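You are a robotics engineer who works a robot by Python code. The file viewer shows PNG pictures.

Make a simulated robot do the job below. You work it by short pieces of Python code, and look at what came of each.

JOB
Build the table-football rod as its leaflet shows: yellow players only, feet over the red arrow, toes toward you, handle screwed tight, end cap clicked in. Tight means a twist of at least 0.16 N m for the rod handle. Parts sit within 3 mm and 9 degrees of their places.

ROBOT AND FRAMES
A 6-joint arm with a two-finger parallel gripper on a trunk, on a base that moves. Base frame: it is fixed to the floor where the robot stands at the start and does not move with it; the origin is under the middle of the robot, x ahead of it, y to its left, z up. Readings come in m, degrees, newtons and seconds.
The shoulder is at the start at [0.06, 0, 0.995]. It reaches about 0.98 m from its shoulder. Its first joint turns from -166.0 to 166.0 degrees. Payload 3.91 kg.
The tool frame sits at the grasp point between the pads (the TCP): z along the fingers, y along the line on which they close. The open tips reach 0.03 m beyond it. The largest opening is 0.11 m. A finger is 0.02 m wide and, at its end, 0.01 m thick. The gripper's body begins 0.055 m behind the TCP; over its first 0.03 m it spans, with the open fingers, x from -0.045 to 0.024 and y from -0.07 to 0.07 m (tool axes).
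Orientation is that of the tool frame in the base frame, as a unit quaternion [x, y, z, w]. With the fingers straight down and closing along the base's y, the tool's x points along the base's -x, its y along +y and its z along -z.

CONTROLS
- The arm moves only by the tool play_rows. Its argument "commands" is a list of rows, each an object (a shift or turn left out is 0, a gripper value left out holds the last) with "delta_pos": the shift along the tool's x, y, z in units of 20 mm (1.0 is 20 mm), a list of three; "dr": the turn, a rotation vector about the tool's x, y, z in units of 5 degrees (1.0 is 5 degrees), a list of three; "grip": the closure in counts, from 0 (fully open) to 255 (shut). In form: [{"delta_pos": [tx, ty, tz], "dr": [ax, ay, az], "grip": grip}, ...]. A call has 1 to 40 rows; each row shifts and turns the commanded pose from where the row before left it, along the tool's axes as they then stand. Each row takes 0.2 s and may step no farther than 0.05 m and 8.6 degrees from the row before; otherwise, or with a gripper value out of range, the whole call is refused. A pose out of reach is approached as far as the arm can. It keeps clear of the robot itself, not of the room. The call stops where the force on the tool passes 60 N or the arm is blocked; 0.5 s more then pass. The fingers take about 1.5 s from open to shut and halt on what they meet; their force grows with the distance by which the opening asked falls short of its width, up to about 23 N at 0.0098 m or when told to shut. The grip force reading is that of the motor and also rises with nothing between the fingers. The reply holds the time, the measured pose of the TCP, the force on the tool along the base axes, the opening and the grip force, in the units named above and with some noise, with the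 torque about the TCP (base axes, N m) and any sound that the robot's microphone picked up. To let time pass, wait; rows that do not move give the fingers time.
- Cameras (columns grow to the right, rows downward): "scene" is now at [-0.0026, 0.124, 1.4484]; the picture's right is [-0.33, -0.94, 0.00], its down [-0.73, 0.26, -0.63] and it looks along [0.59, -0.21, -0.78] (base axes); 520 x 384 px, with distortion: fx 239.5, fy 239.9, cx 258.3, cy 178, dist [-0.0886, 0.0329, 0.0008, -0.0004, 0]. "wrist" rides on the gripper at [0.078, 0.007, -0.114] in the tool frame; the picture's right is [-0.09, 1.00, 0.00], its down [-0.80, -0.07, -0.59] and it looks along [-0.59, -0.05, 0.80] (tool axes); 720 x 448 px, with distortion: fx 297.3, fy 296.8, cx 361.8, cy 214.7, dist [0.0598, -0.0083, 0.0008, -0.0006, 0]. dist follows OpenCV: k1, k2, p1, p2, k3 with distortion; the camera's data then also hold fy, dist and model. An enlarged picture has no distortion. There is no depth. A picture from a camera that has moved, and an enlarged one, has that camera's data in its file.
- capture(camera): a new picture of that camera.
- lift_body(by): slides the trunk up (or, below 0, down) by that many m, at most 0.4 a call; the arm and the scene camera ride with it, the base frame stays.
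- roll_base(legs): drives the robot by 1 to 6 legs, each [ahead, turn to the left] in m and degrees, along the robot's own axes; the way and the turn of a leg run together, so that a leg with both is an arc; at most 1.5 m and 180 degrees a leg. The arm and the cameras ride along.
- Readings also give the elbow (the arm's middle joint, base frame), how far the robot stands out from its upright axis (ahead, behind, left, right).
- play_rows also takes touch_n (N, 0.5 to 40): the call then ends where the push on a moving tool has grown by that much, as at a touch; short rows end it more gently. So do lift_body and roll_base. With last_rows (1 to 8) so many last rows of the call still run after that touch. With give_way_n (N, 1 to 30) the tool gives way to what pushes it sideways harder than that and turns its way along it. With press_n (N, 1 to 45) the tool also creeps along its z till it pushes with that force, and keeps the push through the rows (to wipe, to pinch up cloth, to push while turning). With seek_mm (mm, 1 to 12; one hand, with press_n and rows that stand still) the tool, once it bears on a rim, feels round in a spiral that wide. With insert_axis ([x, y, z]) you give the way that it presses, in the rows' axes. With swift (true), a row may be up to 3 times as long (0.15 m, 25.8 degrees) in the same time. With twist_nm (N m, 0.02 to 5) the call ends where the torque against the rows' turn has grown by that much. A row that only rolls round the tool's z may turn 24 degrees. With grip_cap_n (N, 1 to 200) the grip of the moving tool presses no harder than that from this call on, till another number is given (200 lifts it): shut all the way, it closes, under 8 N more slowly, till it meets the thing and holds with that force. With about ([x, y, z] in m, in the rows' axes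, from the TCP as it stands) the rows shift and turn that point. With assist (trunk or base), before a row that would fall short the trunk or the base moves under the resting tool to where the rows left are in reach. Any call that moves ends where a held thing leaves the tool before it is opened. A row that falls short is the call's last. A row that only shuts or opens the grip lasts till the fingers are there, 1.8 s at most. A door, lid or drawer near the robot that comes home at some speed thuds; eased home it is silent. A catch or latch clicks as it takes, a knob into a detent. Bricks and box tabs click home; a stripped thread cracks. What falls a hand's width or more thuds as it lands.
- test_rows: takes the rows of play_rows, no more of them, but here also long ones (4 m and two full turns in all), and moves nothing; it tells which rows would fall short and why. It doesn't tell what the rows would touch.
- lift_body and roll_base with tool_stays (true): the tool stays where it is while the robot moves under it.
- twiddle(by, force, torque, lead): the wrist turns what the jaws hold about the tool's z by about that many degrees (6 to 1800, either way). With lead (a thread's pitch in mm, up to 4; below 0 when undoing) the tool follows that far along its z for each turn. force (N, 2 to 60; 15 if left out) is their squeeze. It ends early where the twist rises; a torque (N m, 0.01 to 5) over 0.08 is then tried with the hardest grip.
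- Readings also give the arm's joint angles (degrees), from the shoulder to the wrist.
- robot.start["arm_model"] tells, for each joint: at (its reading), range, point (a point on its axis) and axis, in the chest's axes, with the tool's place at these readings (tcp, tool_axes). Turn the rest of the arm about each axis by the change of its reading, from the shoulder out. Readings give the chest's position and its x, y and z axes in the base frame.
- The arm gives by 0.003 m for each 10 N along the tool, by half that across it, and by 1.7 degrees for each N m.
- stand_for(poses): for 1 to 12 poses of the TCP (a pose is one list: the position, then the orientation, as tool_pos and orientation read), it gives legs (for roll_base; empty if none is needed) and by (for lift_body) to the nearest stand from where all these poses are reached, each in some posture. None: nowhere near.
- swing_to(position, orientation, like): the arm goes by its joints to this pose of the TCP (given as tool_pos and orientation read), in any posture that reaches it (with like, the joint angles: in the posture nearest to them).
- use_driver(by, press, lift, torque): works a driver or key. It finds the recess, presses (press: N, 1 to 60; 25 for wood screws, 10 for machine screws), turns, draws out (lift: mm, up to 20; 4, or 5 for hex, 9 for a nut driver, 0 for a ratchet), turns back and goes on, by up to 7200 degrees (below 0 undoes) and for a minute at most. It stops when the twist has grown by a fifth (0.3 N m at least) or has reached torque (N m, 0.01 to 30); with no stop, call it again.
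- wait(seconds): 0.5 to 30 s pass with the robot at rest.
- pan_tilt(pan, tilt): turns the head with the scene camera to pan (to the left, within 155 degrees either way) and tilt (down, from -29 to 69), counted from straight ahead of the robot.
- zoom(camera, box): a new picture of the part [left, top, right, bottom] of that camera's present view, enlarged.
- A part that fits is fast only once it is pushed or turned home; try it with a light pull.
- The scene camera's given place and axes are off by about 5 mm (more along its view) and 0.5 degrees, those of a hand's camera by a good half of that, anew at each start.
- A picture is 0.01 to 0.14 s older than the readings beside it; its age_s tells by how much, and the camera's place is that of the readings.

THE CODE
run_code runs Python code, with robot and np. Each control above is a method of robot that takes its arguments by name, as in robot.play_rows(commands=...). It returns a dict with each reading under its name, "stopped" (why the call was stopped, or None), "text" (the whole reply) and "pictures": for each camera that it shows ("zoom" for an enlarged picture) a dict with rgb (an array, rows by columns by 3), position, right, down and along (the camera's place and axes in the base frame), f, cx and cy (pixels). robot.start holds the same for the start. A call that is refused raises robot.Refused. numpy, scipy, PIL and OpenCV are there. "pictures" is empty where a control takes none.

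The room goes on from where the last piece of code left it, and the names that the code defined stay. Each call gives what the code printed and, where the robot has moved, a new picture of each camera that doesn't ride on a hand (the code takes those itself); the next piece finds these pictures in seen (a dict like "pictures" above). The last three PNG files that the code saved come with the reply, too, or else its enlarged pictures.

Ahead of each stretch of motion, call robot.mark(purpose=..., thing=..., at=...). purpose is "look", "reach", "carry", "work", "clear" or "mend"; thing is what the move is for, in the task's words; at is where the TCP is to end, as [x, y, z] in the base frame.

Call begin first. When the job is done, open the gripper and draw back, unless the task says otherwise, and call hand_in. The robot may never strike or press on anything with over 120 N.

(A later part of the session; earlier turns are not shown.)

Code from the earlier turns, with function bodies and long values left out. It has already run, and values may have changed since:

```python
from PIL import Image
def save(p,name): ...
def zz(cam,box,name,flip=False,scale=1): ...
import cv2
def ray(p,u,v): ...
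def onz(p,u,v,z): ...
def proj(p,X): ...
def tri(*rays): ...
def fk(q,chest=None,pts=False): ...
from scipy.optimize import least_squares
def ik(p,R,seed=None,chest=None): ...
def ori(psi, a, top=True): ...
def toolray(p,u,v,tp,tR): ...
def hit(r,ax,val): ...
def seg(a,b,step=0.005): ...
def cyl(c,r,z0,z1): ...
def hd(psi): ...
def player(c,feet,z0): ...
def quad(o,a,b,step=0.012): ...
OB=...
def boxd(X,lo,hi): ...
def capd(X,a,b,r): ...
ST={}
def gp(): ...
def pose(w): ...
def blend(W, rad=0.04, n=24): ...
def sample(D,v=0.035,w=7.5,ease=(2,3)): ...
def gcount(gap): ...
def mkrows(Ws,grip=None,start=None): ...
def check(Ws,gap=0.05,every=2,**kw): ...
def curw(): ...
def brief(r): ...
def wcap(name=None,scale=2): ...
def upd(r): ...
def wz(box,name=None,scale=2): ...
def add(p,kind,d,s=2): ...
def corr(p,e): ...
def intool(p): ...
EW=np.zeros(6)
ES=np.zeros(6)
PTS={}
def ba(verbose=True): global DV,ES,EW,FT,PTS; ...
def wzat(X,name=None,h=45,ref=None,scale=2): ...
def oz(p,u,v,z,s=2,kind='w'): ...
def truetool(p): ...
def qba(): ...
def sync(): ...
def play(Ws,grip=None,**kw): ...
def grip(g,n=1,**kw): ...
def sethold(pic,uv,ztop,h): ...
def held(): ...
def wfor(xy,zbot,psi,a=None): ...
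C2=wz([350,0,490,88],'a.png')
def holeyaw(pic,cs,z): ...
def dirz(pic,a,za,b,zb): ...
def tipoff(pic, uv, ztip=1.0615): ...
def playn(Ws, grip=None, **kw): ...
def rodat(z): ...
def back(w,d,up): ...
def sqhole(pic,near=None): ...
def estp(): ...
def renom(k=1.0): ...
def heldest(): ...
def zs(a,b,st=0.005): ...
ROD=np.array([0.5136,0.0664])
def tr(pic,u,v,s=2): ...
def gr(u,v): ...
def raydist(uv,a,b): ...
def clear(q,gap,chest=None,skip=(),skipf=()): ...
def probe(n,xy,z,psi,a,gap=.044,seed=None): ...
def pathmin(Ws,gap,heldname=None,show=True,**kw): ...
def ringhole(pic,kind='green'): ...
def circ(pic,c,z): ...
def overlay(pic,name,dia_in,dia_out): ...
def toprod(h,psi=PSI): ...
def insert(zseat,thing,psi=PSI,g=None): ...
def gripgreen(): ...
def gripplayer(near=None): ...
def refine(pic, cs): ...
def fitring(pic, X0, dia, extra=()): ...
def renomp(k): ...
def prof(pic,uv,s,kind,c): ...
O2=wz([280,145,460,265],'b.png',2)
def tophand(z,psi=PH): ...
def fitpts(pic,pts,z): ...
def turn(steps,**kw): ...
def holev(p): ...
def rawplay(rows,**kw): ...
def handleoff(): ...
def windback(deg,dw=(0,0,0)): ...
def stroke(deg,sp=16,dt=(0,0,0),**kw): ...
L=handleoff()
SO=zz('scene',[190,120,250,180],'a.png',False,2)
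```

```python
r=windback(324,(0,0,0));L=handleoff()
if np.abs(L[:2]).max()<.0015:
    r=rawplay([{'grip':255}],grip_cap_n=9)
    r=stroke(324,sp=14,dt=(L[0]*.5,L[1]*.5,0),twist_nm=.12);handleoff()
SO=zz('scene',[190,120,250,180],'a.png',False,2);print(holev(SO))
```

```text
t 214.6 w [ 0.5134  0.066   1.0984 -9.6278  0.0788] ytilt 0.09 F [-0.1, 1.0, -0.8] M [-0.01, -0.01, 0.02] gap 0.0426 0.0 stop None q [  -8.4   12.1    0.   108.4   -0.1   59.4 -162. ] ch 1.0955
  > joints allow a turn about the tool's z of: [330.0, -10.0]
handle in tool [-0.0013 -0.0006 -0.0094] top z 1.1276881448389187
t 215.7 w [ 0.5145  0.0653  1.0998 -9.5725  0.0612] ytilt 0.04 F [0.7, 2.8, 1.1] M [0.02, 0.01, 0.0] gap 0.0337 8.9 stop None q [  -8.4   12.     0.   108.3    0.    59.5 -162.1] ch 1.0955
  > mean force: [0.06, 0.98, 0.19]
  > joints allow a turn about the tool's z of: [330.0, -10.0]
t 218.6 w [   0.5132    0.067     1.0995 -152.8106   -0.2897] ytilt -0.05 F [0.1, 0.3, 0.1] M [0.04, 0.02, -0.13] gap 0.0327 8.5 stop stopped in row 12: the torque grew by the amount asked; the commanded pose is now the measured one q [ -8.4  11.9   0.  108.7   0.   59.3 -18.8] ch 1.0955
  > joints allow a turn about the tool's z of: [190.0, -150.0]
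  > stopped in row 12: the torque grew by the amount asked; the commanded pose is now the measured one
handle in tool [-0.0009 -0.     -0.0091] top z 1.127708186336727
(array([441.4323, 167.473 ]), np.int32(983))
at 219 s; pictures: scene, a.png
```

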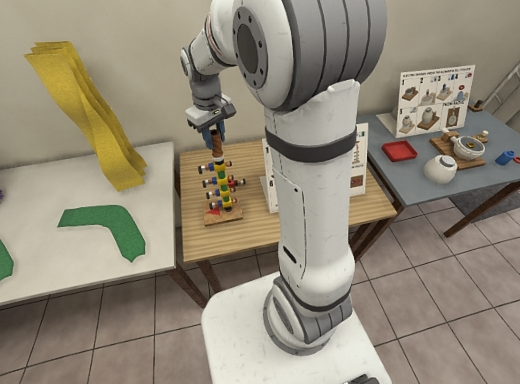

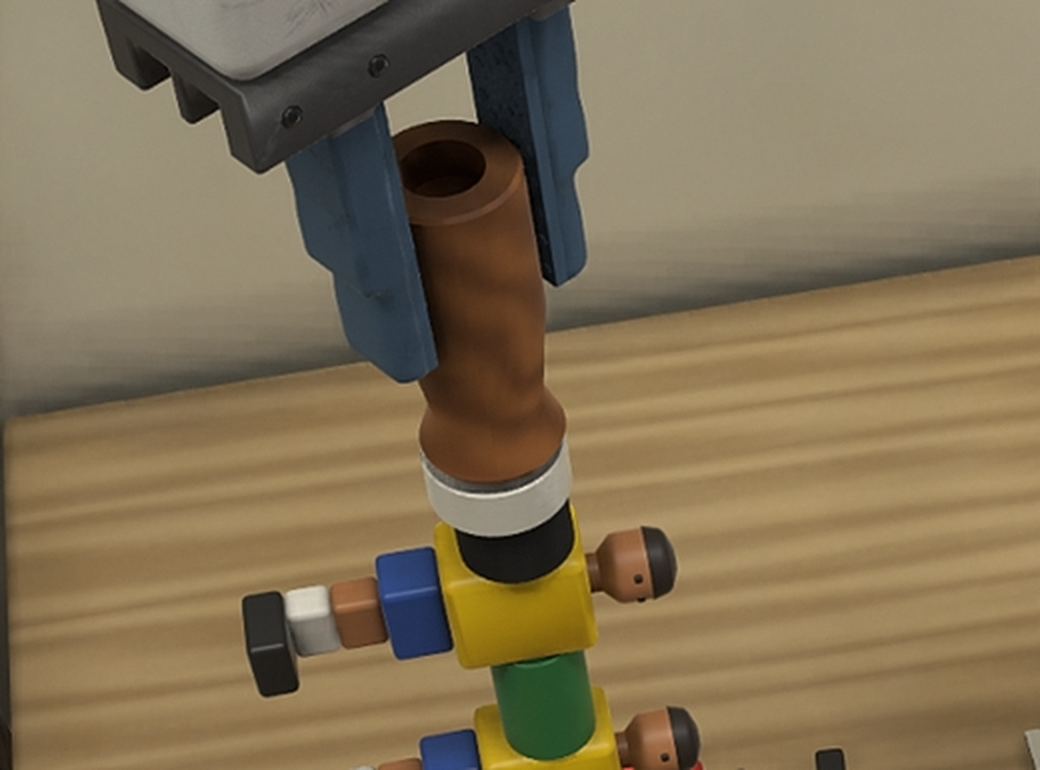

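```python
TEX0=wz([280,110,460,230])
r=rawplay([{'grip':255},{'dr':[0,0,.3]},{'dr':[0,0,.3]},{'dr':[0,0,.3]},{'dr':[0,0,.3]}],grip_cap_n=200,twist_nm=.38)
TEX1=wz([280,110,460,230])
Image.fromarray(np.vstack([TEX0['rgb'],TEX1['rgb']])).save('b.png')
```

```text
t 221.1 w [   0.5125    0.0654    1.0986 -158.0367   -0.2445] ytilt 0.05 F [-0.1, 0.6, 0.0] M [0.01, 0.0, 0.28] gap 0.0327 22.1 stop None q [ -8.4  11.9   0.  108.7   0.   59.3 -13.7] ch 1.0955
  > joints allow a turn about the tool's z of: [180.0, -160.0]
at 221 s; pictures: scene, b.png
```

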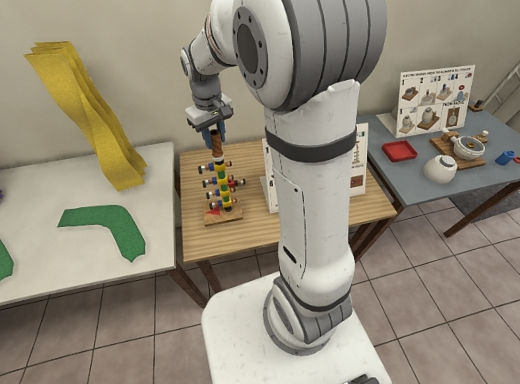

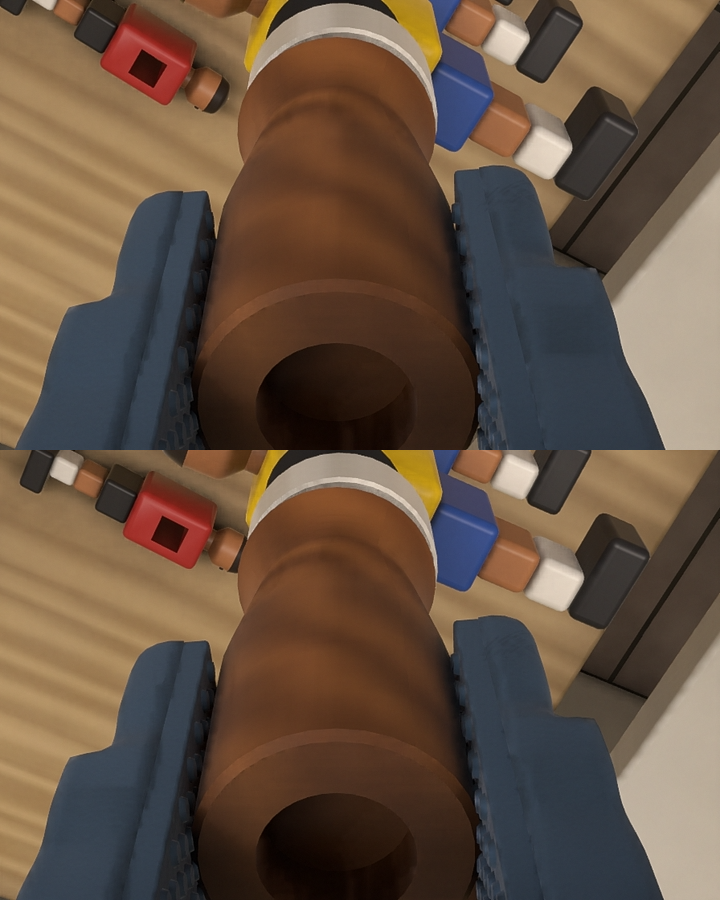

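```python
r=robot.wait(seconds=0.5);print(r['moment'],r['contact_force'])
if r['moment'][2]>0.21:
    robot.mark(purpose='clear',thing='rod handle',at=(estp()+[0,0,.06]).tolist())
    r=rawplay([{'grip':int(gcount(.054))}]);L=handleoff()
    HT=estp()+ST['R']@L;print('handle top',HT)
    OB['HN']=cyl(ROD,.0175,1.047,1.128)
    ST['nom']=(estp(),ST['R'].copy());w=curw();w[:3]+=estp()-ST['p'];w[4]=0;ST['w']=w
    cx=PTS['cap'];OB['cap']=cyl(cx,.017,.72,.738)
    for uv in [(536,150),(720,150),(535,200),(716,190)]: print(prof(C2,uv,2,'w',cx))
    for z in (.724,.726,.728,.735,.737): print(z,[round(np.linalg.norm((oz(C2,*uv,z)-cx)[:2]),4) for uv in [(620,264),(622,222),(632,66)]])
    PC=-100;wg=np.array([*cx[:2],.737,PC,0]);wh=back(wg,0,.028)
    PATH=sample(blend([w,back(w,.0,.065),[.42,-.07,1.15,-140,0],[*cx[:2],.90,PC,0],wh],[.02,.05,.06]),v=0.033,ease=(2,4))
    o=pathmin(PATH,.054);t=robot.test_rows(commands=mkrows(PATH,start=ST['nom']))['text'];print(t)
    probe('cap',cx,.736,PC,0,gap=.048,seed=[50,50,0,120,0,10,-120]);print(clear(ik(*pose(wg),[50,50,0,120,0,10,-120],ST['ch'])[0],.048,ST['ch'])[:4])
```

```text
[0.02, -0.02, 0.25] [0.1, 0.2, -0.1]
t 222.5 w [   0.5132    0.0663    1.0982 -158.4958   -0.2336] ytilt 0.09 F [-0.7, 0.1, -0.7] M [0.03, -0.01, 0.01] gap 0.0546 0.0 stop None q [ -8.4  12.    0.  108.7   0.   59.2 -13.2] ch 1.0955
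  > mean force: [-0.27, 0.12, 0.74]
  > joints allow a turn about the tool's z of: [180.0, -160.0]
handle in tool [-0.0006  0.     -0.0097] top z 1.127552436308846
handle top [0.5138 0.0662 1.1276]
(np.float64(0.0171), np.float64(0.7349))
(np.float64(-0.0165), np.float64(0.7364))
(np.float64(0.0167), np.float64(0.7237))
(np.float64(-0.0168), np.float64(0.7275))
0.724 [np.float64(0.014), np.float64(0.0049), np.float64(0.0298)]
0.726 [np.float64(0.0159), np.float64(0.0068), np.float64(0.0277)]
0.728 [np.float64(0.0178), np.float64(0.0087), np.float64(0.0257)]
0.735 [np.float64(0.0243), np.float64(0.0154), np.float64(0.0185)]
0.737 [np.float64(0.0262), np.float64(0.0173), np.float64(0.0165)]
26 rows; q min [  -8.   -2.    0.  103.   -0.   18. -129.] max [ 49.  49.   0. 125.   0.  68. -13.] max dq/row [4. 4. 0. 4. 0. 4. 8.]
[(0.009, 'HN', 'finger', 0.0), (0.02, 'cap', 'finger', 25.0), (0.02, 'leaflet', 'finger', 25.0), (0.034, 'table', 'finger', 25.0), (0.041, 'rod', 'finger', 0.0), (0.054, 'WH', 'finger', 0.0), (0.068, 'B2', 'finger', 0.0), (0.089, 'P4', 'finger', 0.0)]
every row is in reach
cap -100 0 [  49.   53.    0.  112.   -0.   15. -129.] 0.0 [(0.009, 'leaflet', 'finger'), (0.073, 'cap', 'body'), (0.09, 'table', 'body'), (0.317, 'HN', 'upper')]
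[(0.006, 'table', 'finger'), (0.007, 'cap', 'finger'), (0.009, 'leaflet', 'finger'), (0.318, 'HN', 'upper')]
at 223 s; pictures: scene, 393_zoom.png
```

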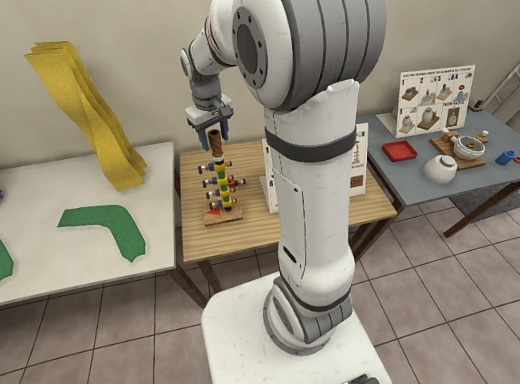

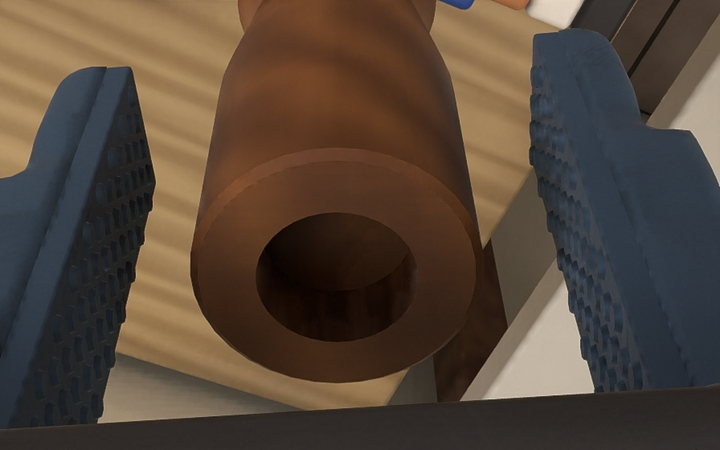

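```python
PC=-165;wg=np.array([*cx[:2],.739,PC,0]);wh=back(wg,0,.028)
PATH=sample(blend([w,back(w,.0,.068),[.42,-.07,1.155,-160,0],[*(cx[:2]-[.005,0]),.90,PC,0],wh],[.02,.05,.06]),v=0.035,ease=(2,4))
o=pathmin(PATH,.054);t=robot.test_rows(commands=mkrows(PATH,start=ST['nom']))['text'];print(t)
print(clear(ik(*pose(wg),[50,50,0,120,0,10,-70],ST['ch'])[0],.048,ST['ch'])[:4])
if o[0][0]>.007 and 'every row' in t:
    robot.mark(purpose='reach',thing='end cap',at=pose(wg)[0].tolist())
    r=playn(PATH);Q1=wz([280,100,460,212],'b.png',2);wcap('a.png',1)
```

```text
24 rows; q min [ -8.  -2.   0. 103.  -0.  18. -64.] max [ 49.  48.   0. 125.   0.  69. -13.] max dq/row [5. 5. 0. 4. 0. 4. 4.]
[(0.009, 'HN', 'finger', 0.0), (0.022, 'cap', 'finger', 23.0), (0.035, 'leaflet', 'finger', 23.0), (0.036, 'table', 'finger', 23.0), (0.042, 'rod', 'finger', 0.0), (0.055, 'WH', 'finger', 0.0), (0.069, 'B2', 'finger', 0.0), (0.09, 'P4', 'finger', 0.0)]
every row is in reach
[(0.007, 'cap', 'finger'), (0.008, 'table', 'finger'), (0.023, 'leaflet', 'finger'), (0.318, 'HN', 'upper')]
t 227.7 w [   0.3711   -0.3556    0.7669 -165.0187   -0.03  ] ytilt -0.06 F [0.6, -0.2, -0.2] M [0.0, -0.03, 0.0] gap 0.0546 0.0 stop None q [ 48.9  48.4   0.  114.2  -0.2  17.3 -63.7] ch 1.0955
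  > joints allow a turn about the tool's z of: [230.0, -110.0]
  mm vs nominal: tool_pos [ 0.1  0.9 -0.9] cam [ 0.   0.3 -0.1] fk [-1.9  0.3 -0.7] rot [-0.06 -0.05 -0.02]
at 228 s; pictures: scene, b.png, a.png
```

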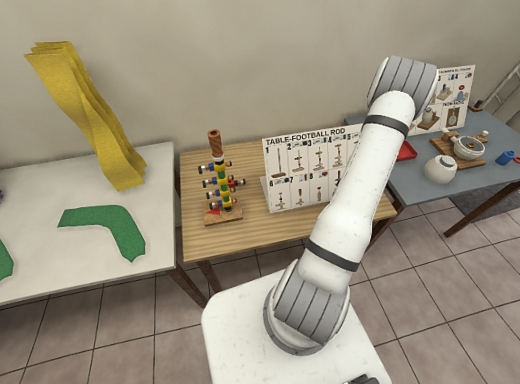

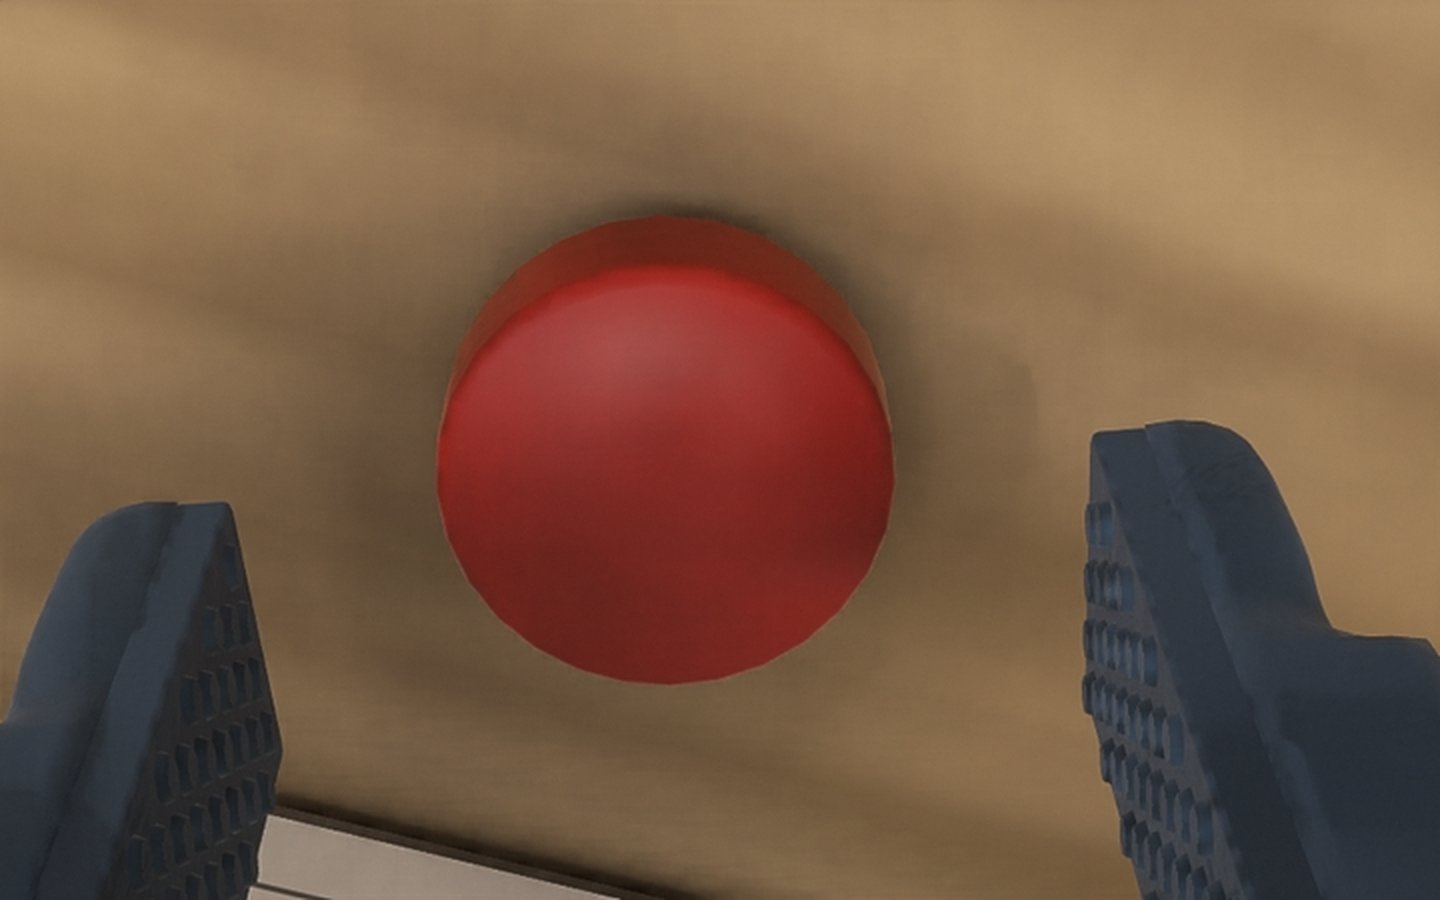

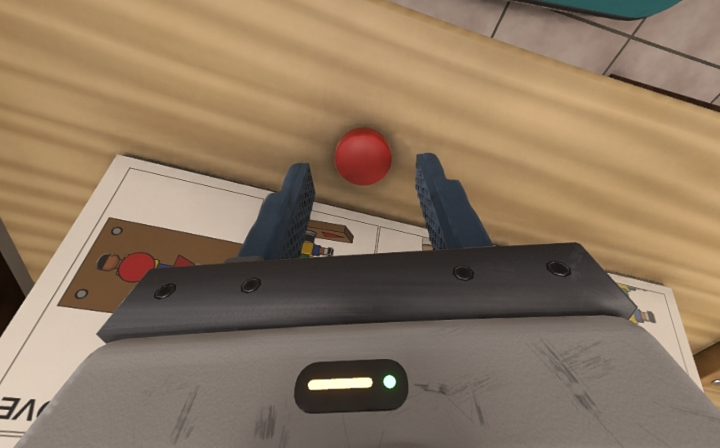

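```python
def capfit(pic):
    im=pic['rgb'].astype(float);m=((im[...,0]>2.1*im[...,1])&(im[...,0]>40)&(im[...,2]>0.55*im[...,1])).astype(np.uint8)
    m=cv2.morphologyEx(m,cv2.MORPH_CLOSE,np.ones((5,5),np.uint8))
    return max(cv2.findContours(m,cv2.RETR_EXTERNAL,cv2.CHAIN_APPROX_NONE)[0],key=len)[:,0]*2+.5
pts=[(437,475),(895,470),(668,684),(665,265),(510,630),(830,623)]
for z in (.734,.736,.738): print(z,fitpts(Q1,pts,z))
c,d=fitpts(Q1,pts,.736);zt=.736+(1-.034/d)*(Q1['position'][2]-.736);zt=(zt+.7362)/2;c,d=fitpts(Q1,pts,zt);print(zt,c,d,gp())
for z in (.724,.726,.728): print(z,np.linalg.norm(oz(Q1,668,216,z)[:2]-c))
wg=ST['w'].copy();wg[:3]+=np.r_[c,zt+.0025]-gp();print(wg)
if abs(zt-.736)<.0025:
    r=playn(sample(blend([ST['w'],wg]),v=0.009,ease=(1,2)),grip=gcount(.047))
    Q2=wz([280,110,460,222],'b.png',2)
```

```text
0.734 (array([ 0.3743, -0.3553]), np.float64(0.03471))
0.736 (array([ 0.3733, -0.3555]), np.float64(0.03429))
0.738 (array([ 0.3724, -0.3556]), np.float64(0.03387))
0.7367973024205308 [ 0.373  -0.3555] 0.03412 [ 0.3711 -0.3556  0.7669]
0.724 0.015958295488617154
0.726 0.01668126744702783
0.728 0.017404239865901578
[   0.3729   -0.3559    0.7393 -165.        0.    ]
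t 229.1 w [   0.3743   -0.3553    0.7402 -164.8893    0.0476] ytilt -0.04 F [0.3, -0.9, 0.6] M [0.0, 0.0, 0.03] gap 0.0476 0.0 stop None q [ 48.4  51.9   0.  112.7  -0.3  15.3 -63.3] ch 1.0955
  > joints allow a turn about the tool's z of: [230.0, -110.0]
  mm vs nominal: tool_pos [1.5 2.8 0.6] cam [1.4 0.6 0.9] fk [0.6 1.6 1.8] rot [-0.06  0.03  0.11]
at 229 s; pictures: scene, b.png
```

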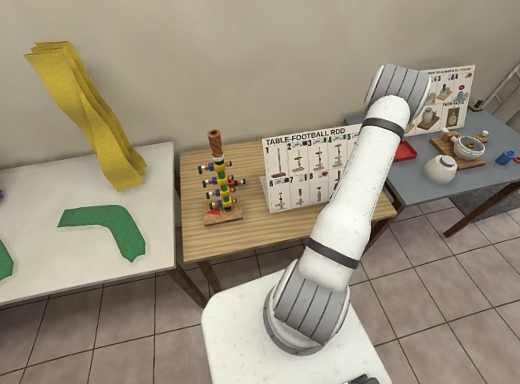

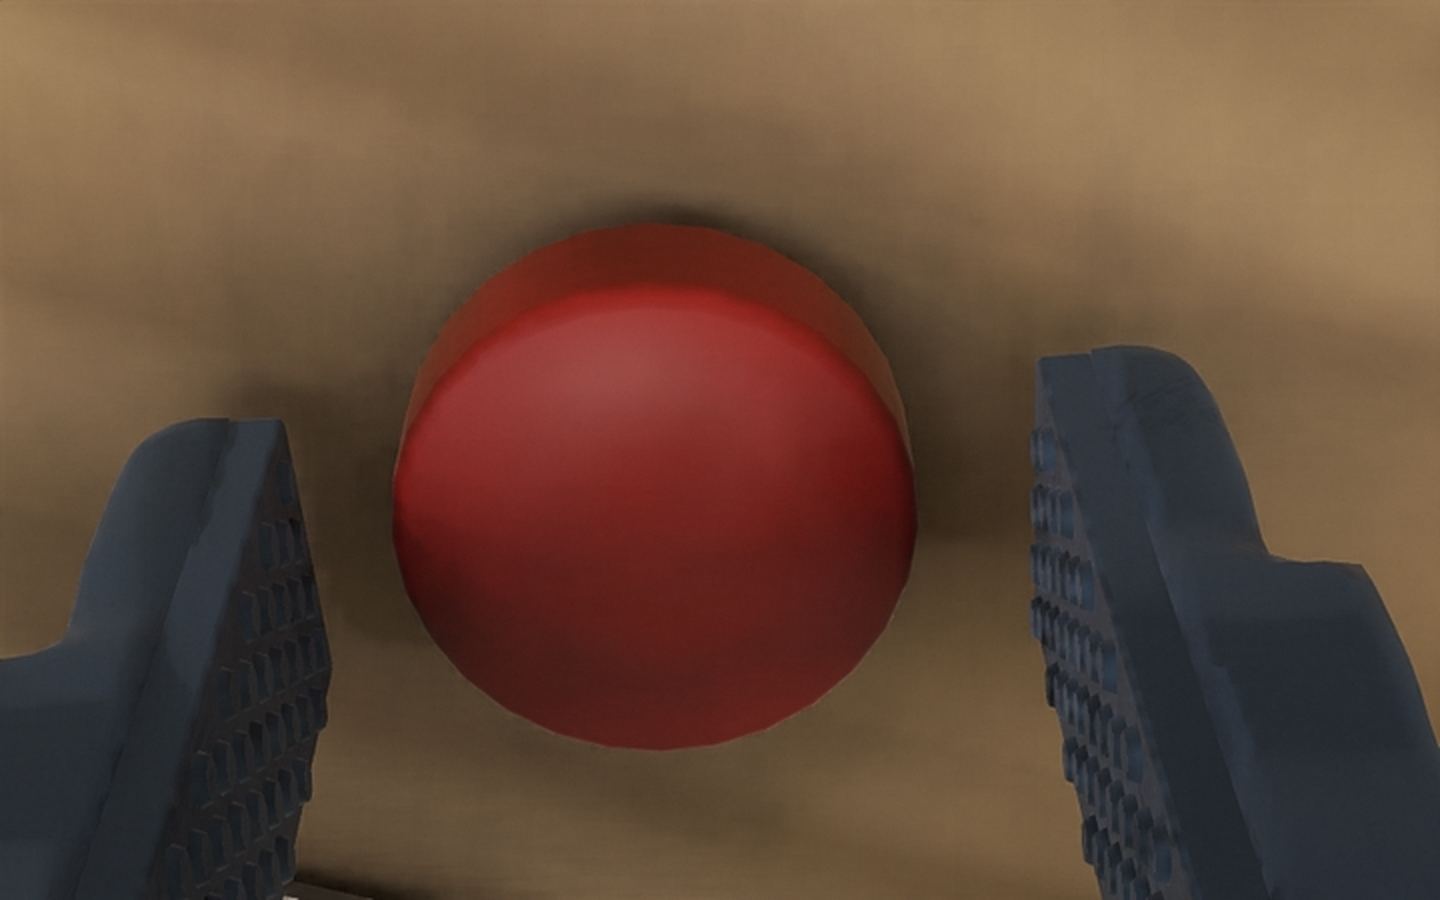

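```python
def cappose(pic,pts,z0):
    c,d=fitpts(pic,pts,z0);z=z0+(1-.034/d)*(pic['position'][2]-z0);c,d=fitpts(pic,pts,z);X=np.r_[c,z];p,R=truetool(pic);print('rim centre',X,'tool',R.T@(X-p));return X
X=cappose(Q2,[(392,515),(917,515),(660,750),(655,285),(470,684),(845,680)],.737)
for z in (.726,.728,.73): print(z,np.linalg.norm(oz(Q2,655,223,z)[:2]-X[:2]))
```

```text
rim centre [ 0.3726 -0.3565  0.7361] tool [ 0.002  -0.0008  0.0242]
0.726 0.01692578126373186
0.728 0.017722430522020362
0.73 0.018519087921994474
at 229 s; pictures: none, as the robot has not moved
```

```python
wg=ST['w'].copy();wg[:3]+=ST['R']@np.array([.0017,-.0007,.0023])
r=playn([wg,wg],grip=[gcount(.047),255])
Q3=wz([280,110,460,222],'b.png',2)
```

```text
t 230.1 w [   0.3716   -0.3572    0.738  -164.9361   -0.021 ] ytilt -0.09 F [-0.9, 0.5, 0.9] M [0.0, 0.03, 0.03] gap 0.032 23.0 stop None q [ 48.8  52.3   0.  112.5  -0.2  15.1 -63.6] ch 1.0955
  > joints allow a turn about the tool's z of: [230.0, -110.0]
  mm vs nominal: tool_pos [1.4 1.2 0.6] cam [ 0.1 -0.2  1. ] fk [-0.3  0.2  1.2] rot [-0.08 -0.04  0.06]
at 230 s; pictures: scene, b.png
```

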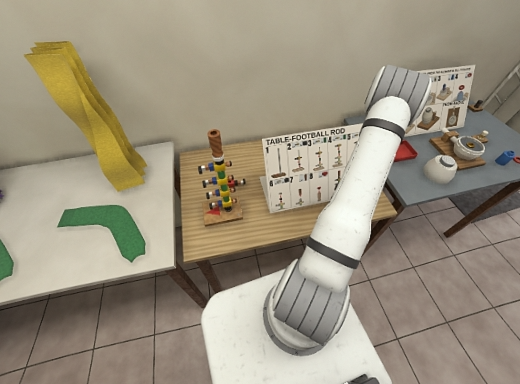

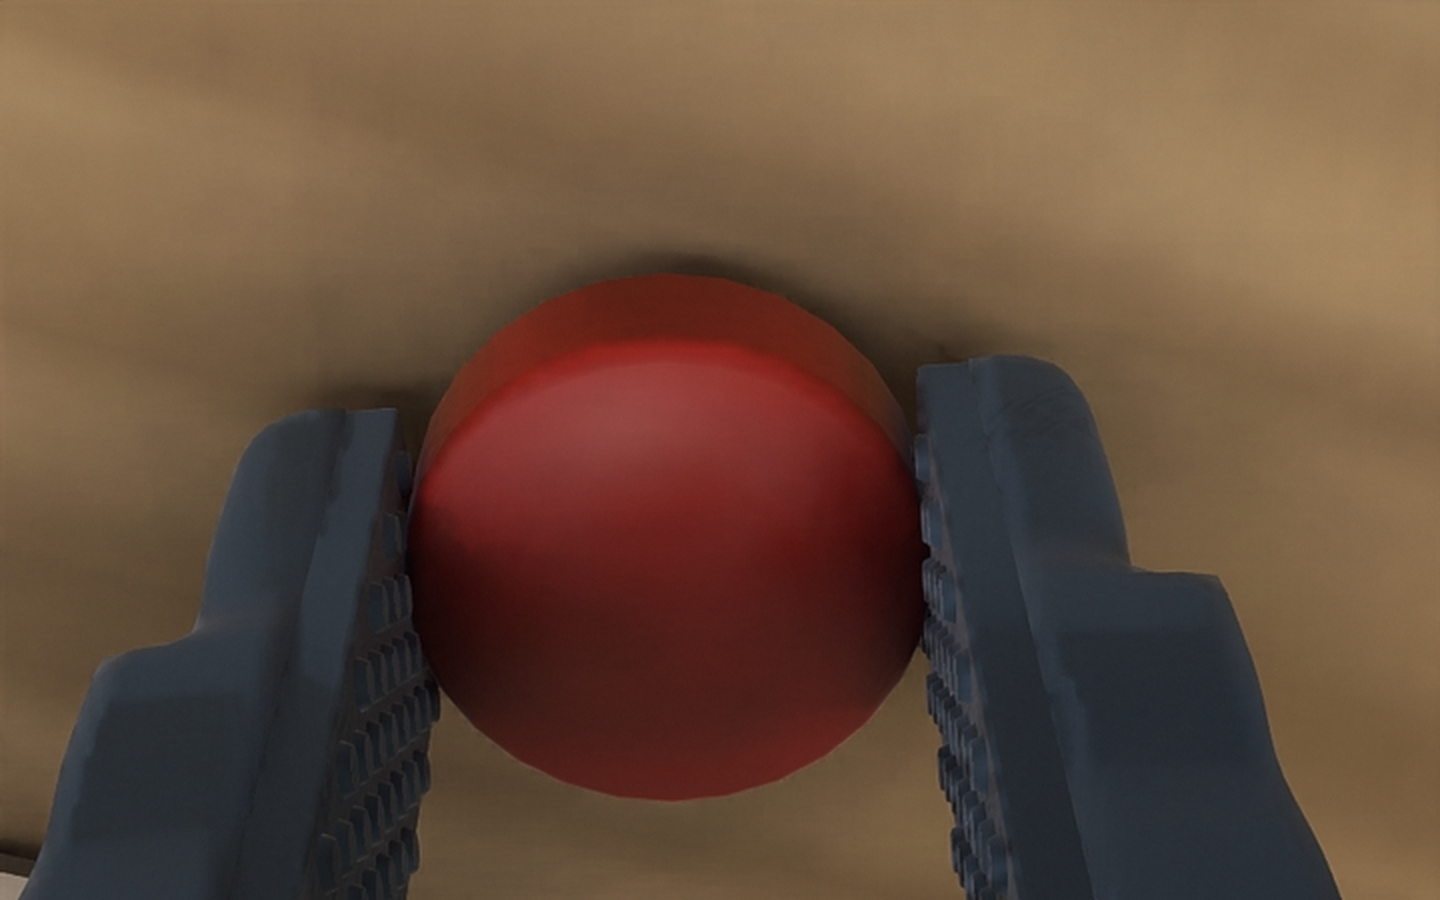

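```python
X=cappose(Q3,[(668,801),(665,338),(470,724),(870,715),(440,470),(890,463)],.737)
sethold(Q3,proj(corr(Q3,EW),X)*2+.5,X[2],.0165)
OB.pop('cap');w=ST['w'];HX=np.array([.5138,.0663])
def topcap(z): return wfor(HX,z,PC,0)
PATH=sample(blend([w,back(w,.004,.06),[.40,-.20,1.06,PC,0],topcap(1.158)+[-.045,-.09,0,0,0],topcap(1.155),topcap(1.134)],[.02,.08,.04,.012]),v=0.035,ease=(3,5))
o=pathmin(PATH[:-2],.034,'ring');t=robot.test_rows(commands=mkrows(PATH,start=ST['nom']))['text'];print(t)
if o[0][0]>.012 and 'every row' in t:
    renomp(.5)
    robot.mark(purpose='carry',thing='end cap',at=pose(topcap(1.1275))[0].tolist())
    r=playn(PATH);b=heldest();Q4=wz([280,110,460,222],'b.png',2)
    SO=zz('scene',[190,105,240,160],'a.png',False,2)
```

```text
rim centre [ 0.3731 -0.3571  0.735 ] tool [-0.0015 -0.0003  0.0231]
hold [-0.0015 -0.0003  0.0231] [-0.0004 -0.0015 -1.    ] offset from gp [ 0.0015  0.0001 -0.0031]
23 rows; q min [ -8.   1.   0. 101.  -0.  16. -64.] max [ 49.  51.   0. 124.   0.  71.  -7.] max dq/row [4. 5. 0. 3. 0. 4. 4.]
[(0.014, 'table', 'finger', 0.0), (0.021, 'leaflet', 'HELD', 0.0), (0.022, 'HN', 'HELD', 22.0), (0.027, 'leaflet', 'finger', 0.0), (0.032, 'HN', 'finger', 22.0), (0.088, 'rod', 'HELD', 22.0), (0.098, 'rod', 'finger', 22.0), (0.105, 'WH', 'HELD', 22.0)]
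every row is in reach
t 235.5 w [   0.5143    0.067     1.1513 -164.9587   -0.0357] ytilt -0.03 F [-0.3, 0.8, 0.0] M [0.0, -0.04, 0.01] gap 0.0322 22.7 stop None q [ -8.6   9.4   0.  103.3  -0.1  67.4  -6.4] ch 1.0955
  > joints allow a turn about the tool's z of: [170.0, -160.0]
  mm vs nominal: tool_pos [ 0.3  2.9 -2.3] cam [ 2.   0.9 -2.3] fk [ 0.3  1.6 -2.3] rot [-0.02 -0.04  0.04]
held bottom [0.515  0.0671 1.1315] off rod mm [1.4 0.7] axis [ 0.    -0.001  1.   ]
at 236 s; pictures: scene, b.png, a.png
```

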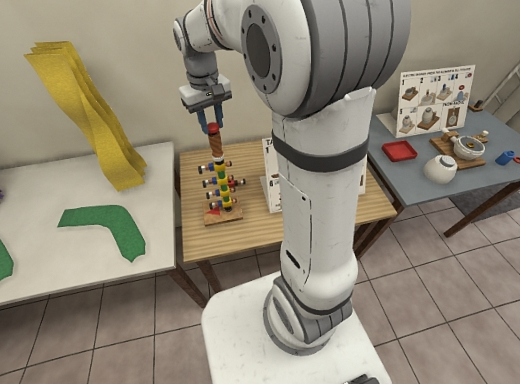

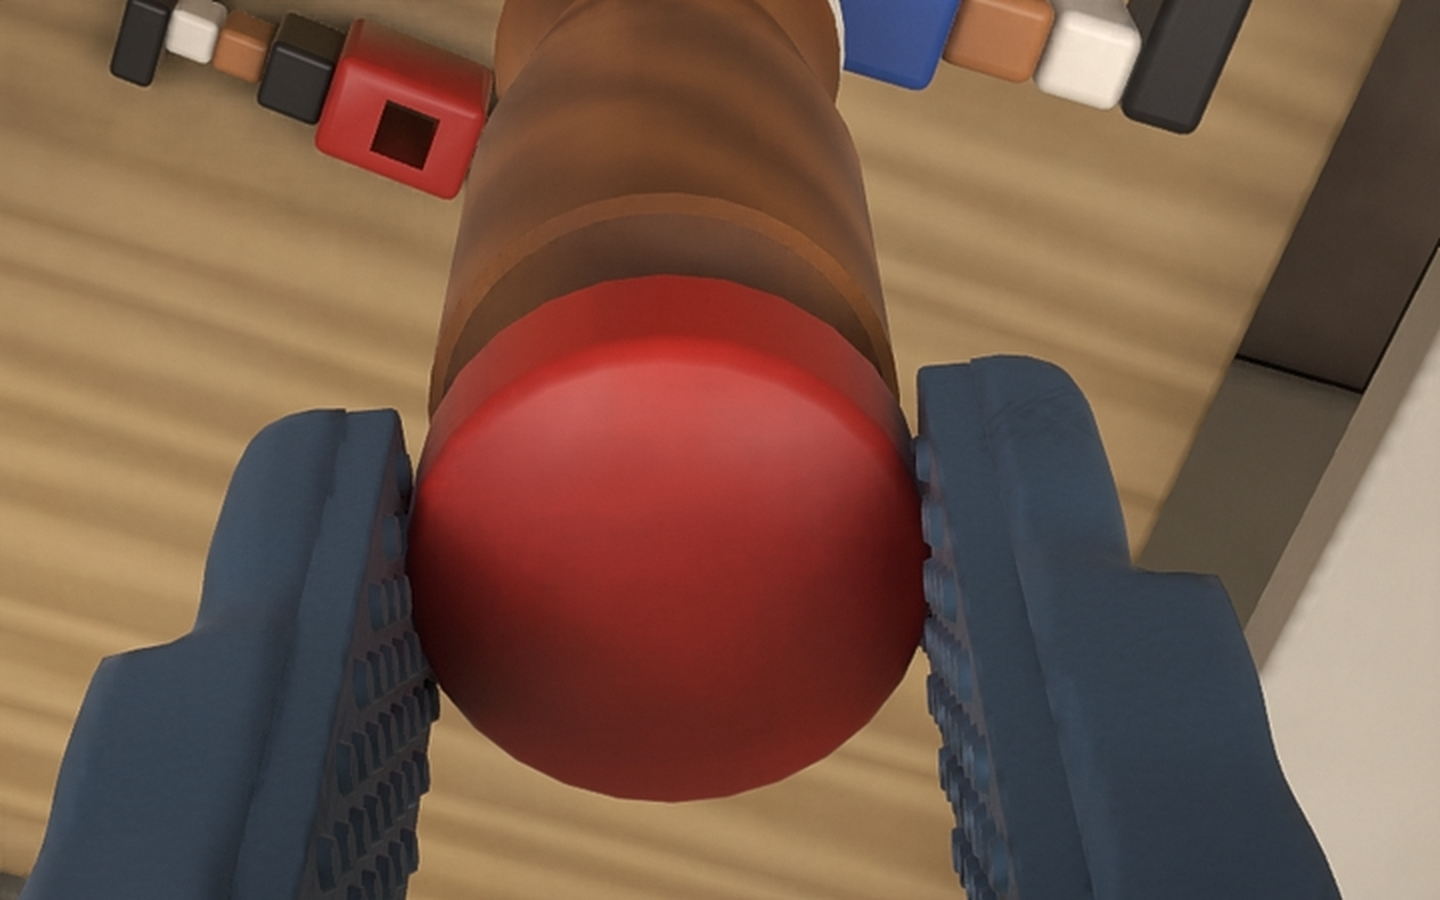

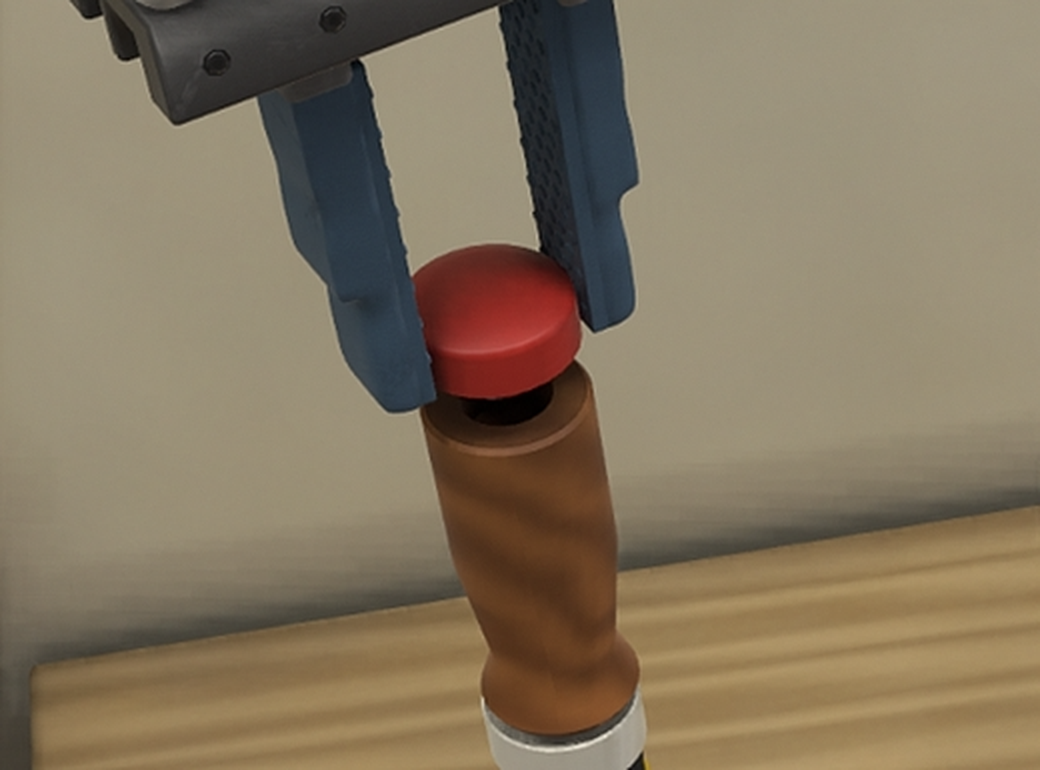

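```python
rt=np.linalg.norm(oz(O2,397,515,.8009)-oz(O2,952,515,.8009))/2;print('top face r',rt)
zh=1.1276
def res(x):
    hw=x[0:2];hs=x[2:4];d=x[4:6];zb=x[6];hh=x[7];rc=x[8];o=[]
    for uv in [(665,212),(550,245),(780,243),(480,312),(850,306)]: o.append(np.linalg.norm(oz(Q4,*uv,zh)[:2]-hw)-rt)
    for uv in [(508,425),(463,403),(553,394)]: o.append(np.linalg.norm(oz(SO,*uv,zh,kind='s')[:2]-hs)-.009375)
    for uv in [(665,275),(540,305),(790,301),(470,365),(860,358)]: o.append(np.linalg.norm(oz(Q4,*uv,zb)[:2]-hw-d)-rc)
    for uv in [(668,802),(470,724),(870,715),(408,570),(928,560)]: o.append(np.linalg.norm(oz(Q4,*uv,zb+hh)[:2]-hw-d)-rc)
    for uv in [(497,399),(582,338),(450,394),(550,382)]: o.append(np.linalg.norm(oz(SO,*uv,zb,kind='s')[:2]-hs-d)-rc)
    o.append((zb-1.1382)*.1);o.append((hh-.01)*.1)
    return np.array(o)*1e4
s=least_squares(res,[.514,.067,.514,.067,0,0,1.138,.01,.017],x_scale=.001);print(s.x,np.round(s.fun,1))
print(held())
```

```text
top face r 0.015859332338365544
[ 0.5146  0.0668  0.5139  0.0656 -0.0005  0.0001  1.1405  0.0111  0.0165] [ 1.4 -0.9  0.1 -2.6 -0.6  2.1 -5.7 -3.2 -0.3  1.1  1.3 -0.2 -0.6  0.3
  1.1 -1.5  0.3  0.4  0.6 -1.4  0.4 -1.4  2.3  1.1]
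(array([0.5158, 0.0672, 1.1482]), array([0.5158, 0.0672, 1.1317]), array([ 0.   , -0.001,  1.   ]))
at 236 s; pictures: none, as the robot has not moved
```

```python
SQ=robot.zoom(camera='scene',box=[202,119,226,141])['pictures']['zoom'];print(SQ['f'],SO['f'])
def drawc(pic,kind,circs,crop,k,name,gamma=.7):
    x0,y0,x1,y1=crop;im=(255*(pic['rgb'][y0:y1,x0:x1]/255.)**gamma).astype(np.uint8);im=cv2.resize(im,None,fx=k,fy=k,interpolation=cv2.INTER_CUBIC)
    c=corr(pic,EW if kind=='w' else ES)
    for X,rr,col in circs:
        for t in np.arange(0,6.28,.2):
            u=(proj(c,np.array(X)+[rr*np.cos(t),rr*np.sin(t),0])-[x0,y0]+.5)*k-.5;cv2.circle(im,(int(round(u[0])),int(round(u[1]))),2,col,-1)
    Image.fromarray(im).save(name)
x=s.x;u=proj(corr(SQ,ES),[*x[2:4],1.138]).astype(int)
drawc(SQ,'s',[([*x[2:4],zh],.009375,(0,255,0)),([*x[2:4],zh],rt,(0,255,0)),([*(x[2:4]+x[4:6]),x[6]],x[8],(255,255,0)),([*(x[2:4]+x[4:6]),x[6]+x[7]],x[8],(0,255,255))],[u[0]-65,u[1]-65,u[0]+65,u[1]+65],8,'a.png')
print(u)
drawc(Q4,'w',[([*x[0:2],zh],rt,(0,255,0)),([*(x[0:2]+x[4:6]),x[6]],x[8],(255,255,0)),([*(x[0:2]+x[4:6]),x[6]+x[7]],x[8],(0,255,255))],[170,70,500,420],3,'b.png')
```

```text
3361.9 1648.0
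[249 189]
at 236 s; pictures: a.png, b.png
```

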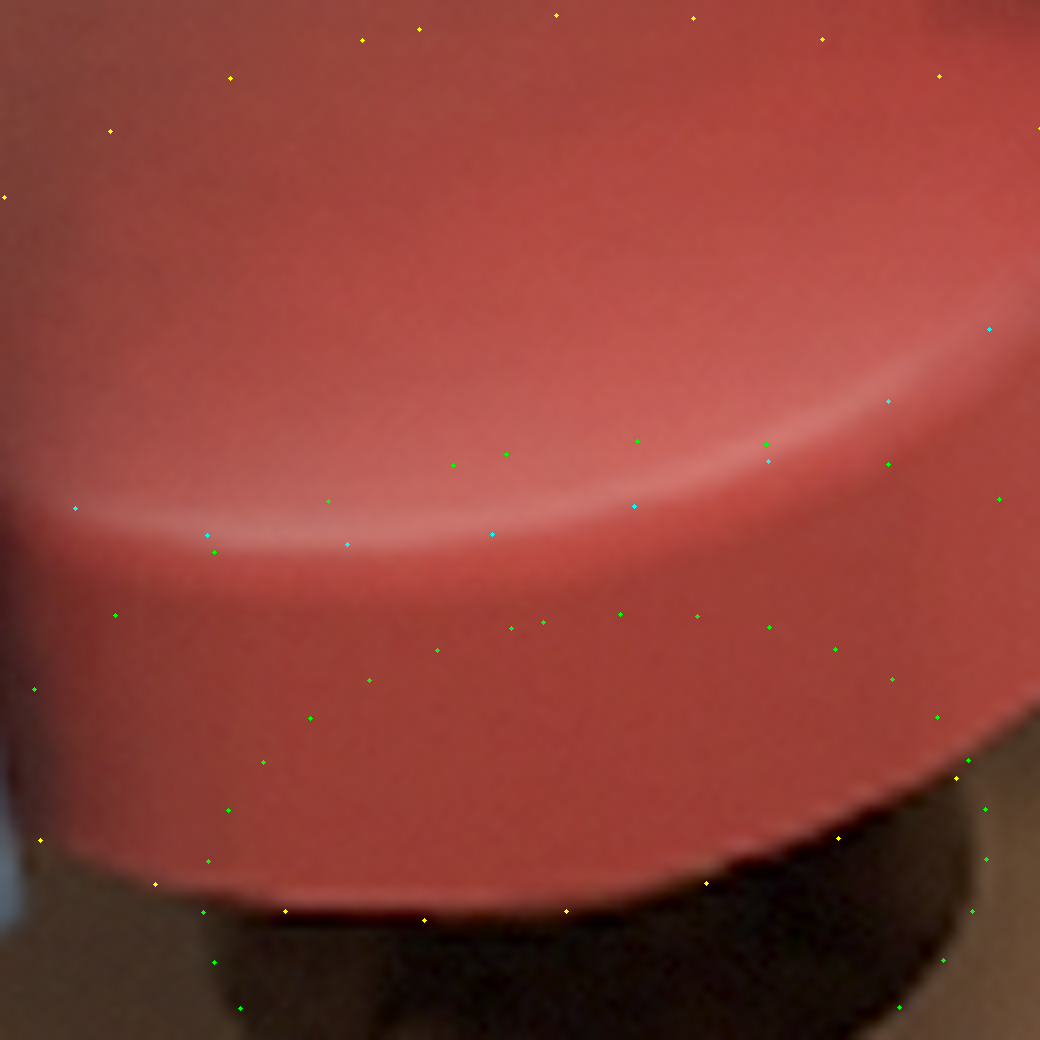

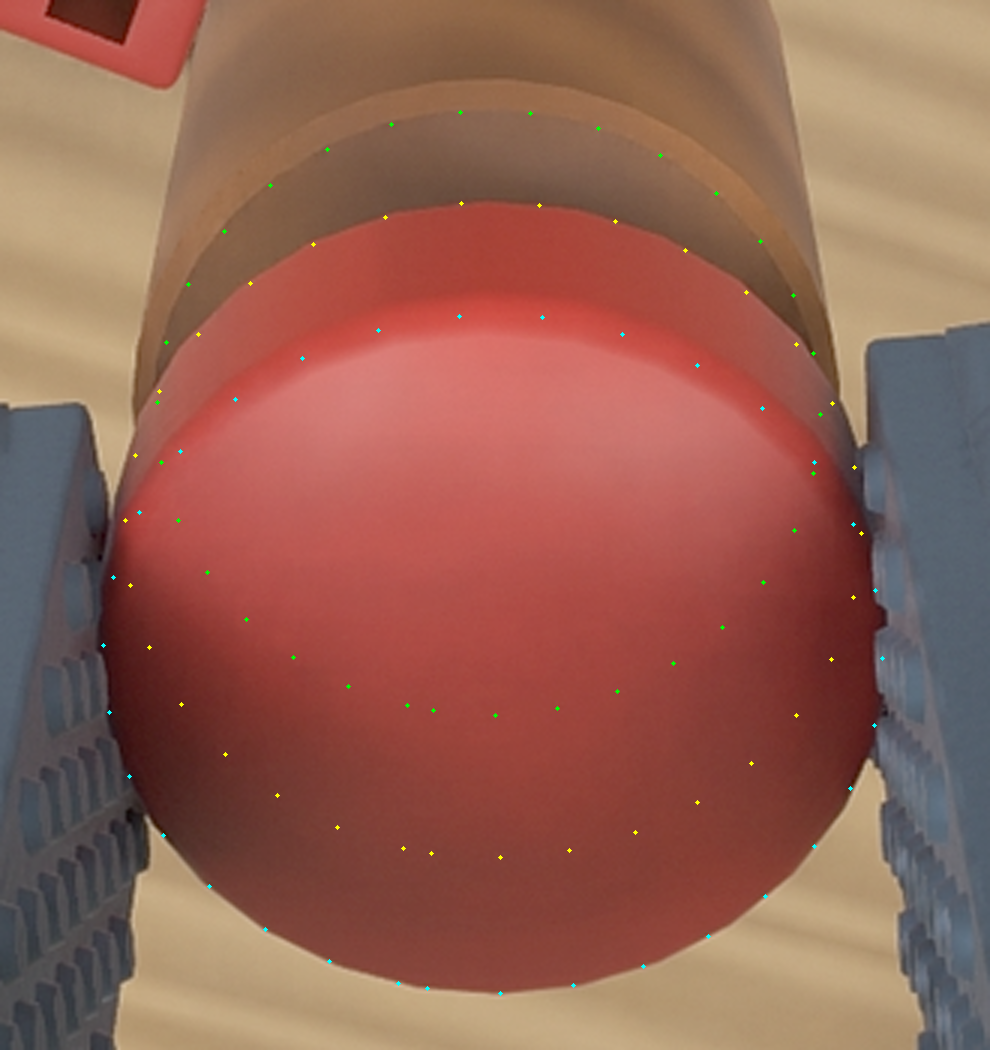

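```python
z0=estp()[2];w=ST['w'].copy()
r=playn([w+[.0001,-.0001,-d,0,0] for d in (.002,.004,.006,.008,.010,.012,.0135)],touch_n=8)
print('sunk',z0-estp()[2])
Q5=wz([280,110,460,222],'b.png',2);SO=zz('scene',[190,105,240,160],'a.png',False,2)
```

```text
t 237.6 w [   0.5125    0.0677    1.1457 -165.0399   -0.1269] ytilt 0.04 F [1.4, -0.6, 1.0] M [-0.01, -0.06, -0.02] gap 0.0322 22.8 stop stopped in row 7: the force on the tool changed by as much as was asked; the commanded pose now lies on the row's line, as far along as the tool got q [ -8.6   9.5   0.  104.1  -0.1  66.3  -6.4] ch 1.0955
  > joints allow a turn about the tool's z of: [170.0, -160.0]
  > stopped in row 7: the force on the tool changed by as much as was asked; the commanded pose now lies on the row's line, as far along as the tool got
  mm vs nominal: tool_pos [0.8 1.8 4.1] cam [0.1 1.7 5.6] fk [-0.1  1.7  5.4] rot [ 0.07 -0.11 -0.04]
sunk 0.0061470620700114775
at 238 s; pictures: scene, b.png, a.png
```

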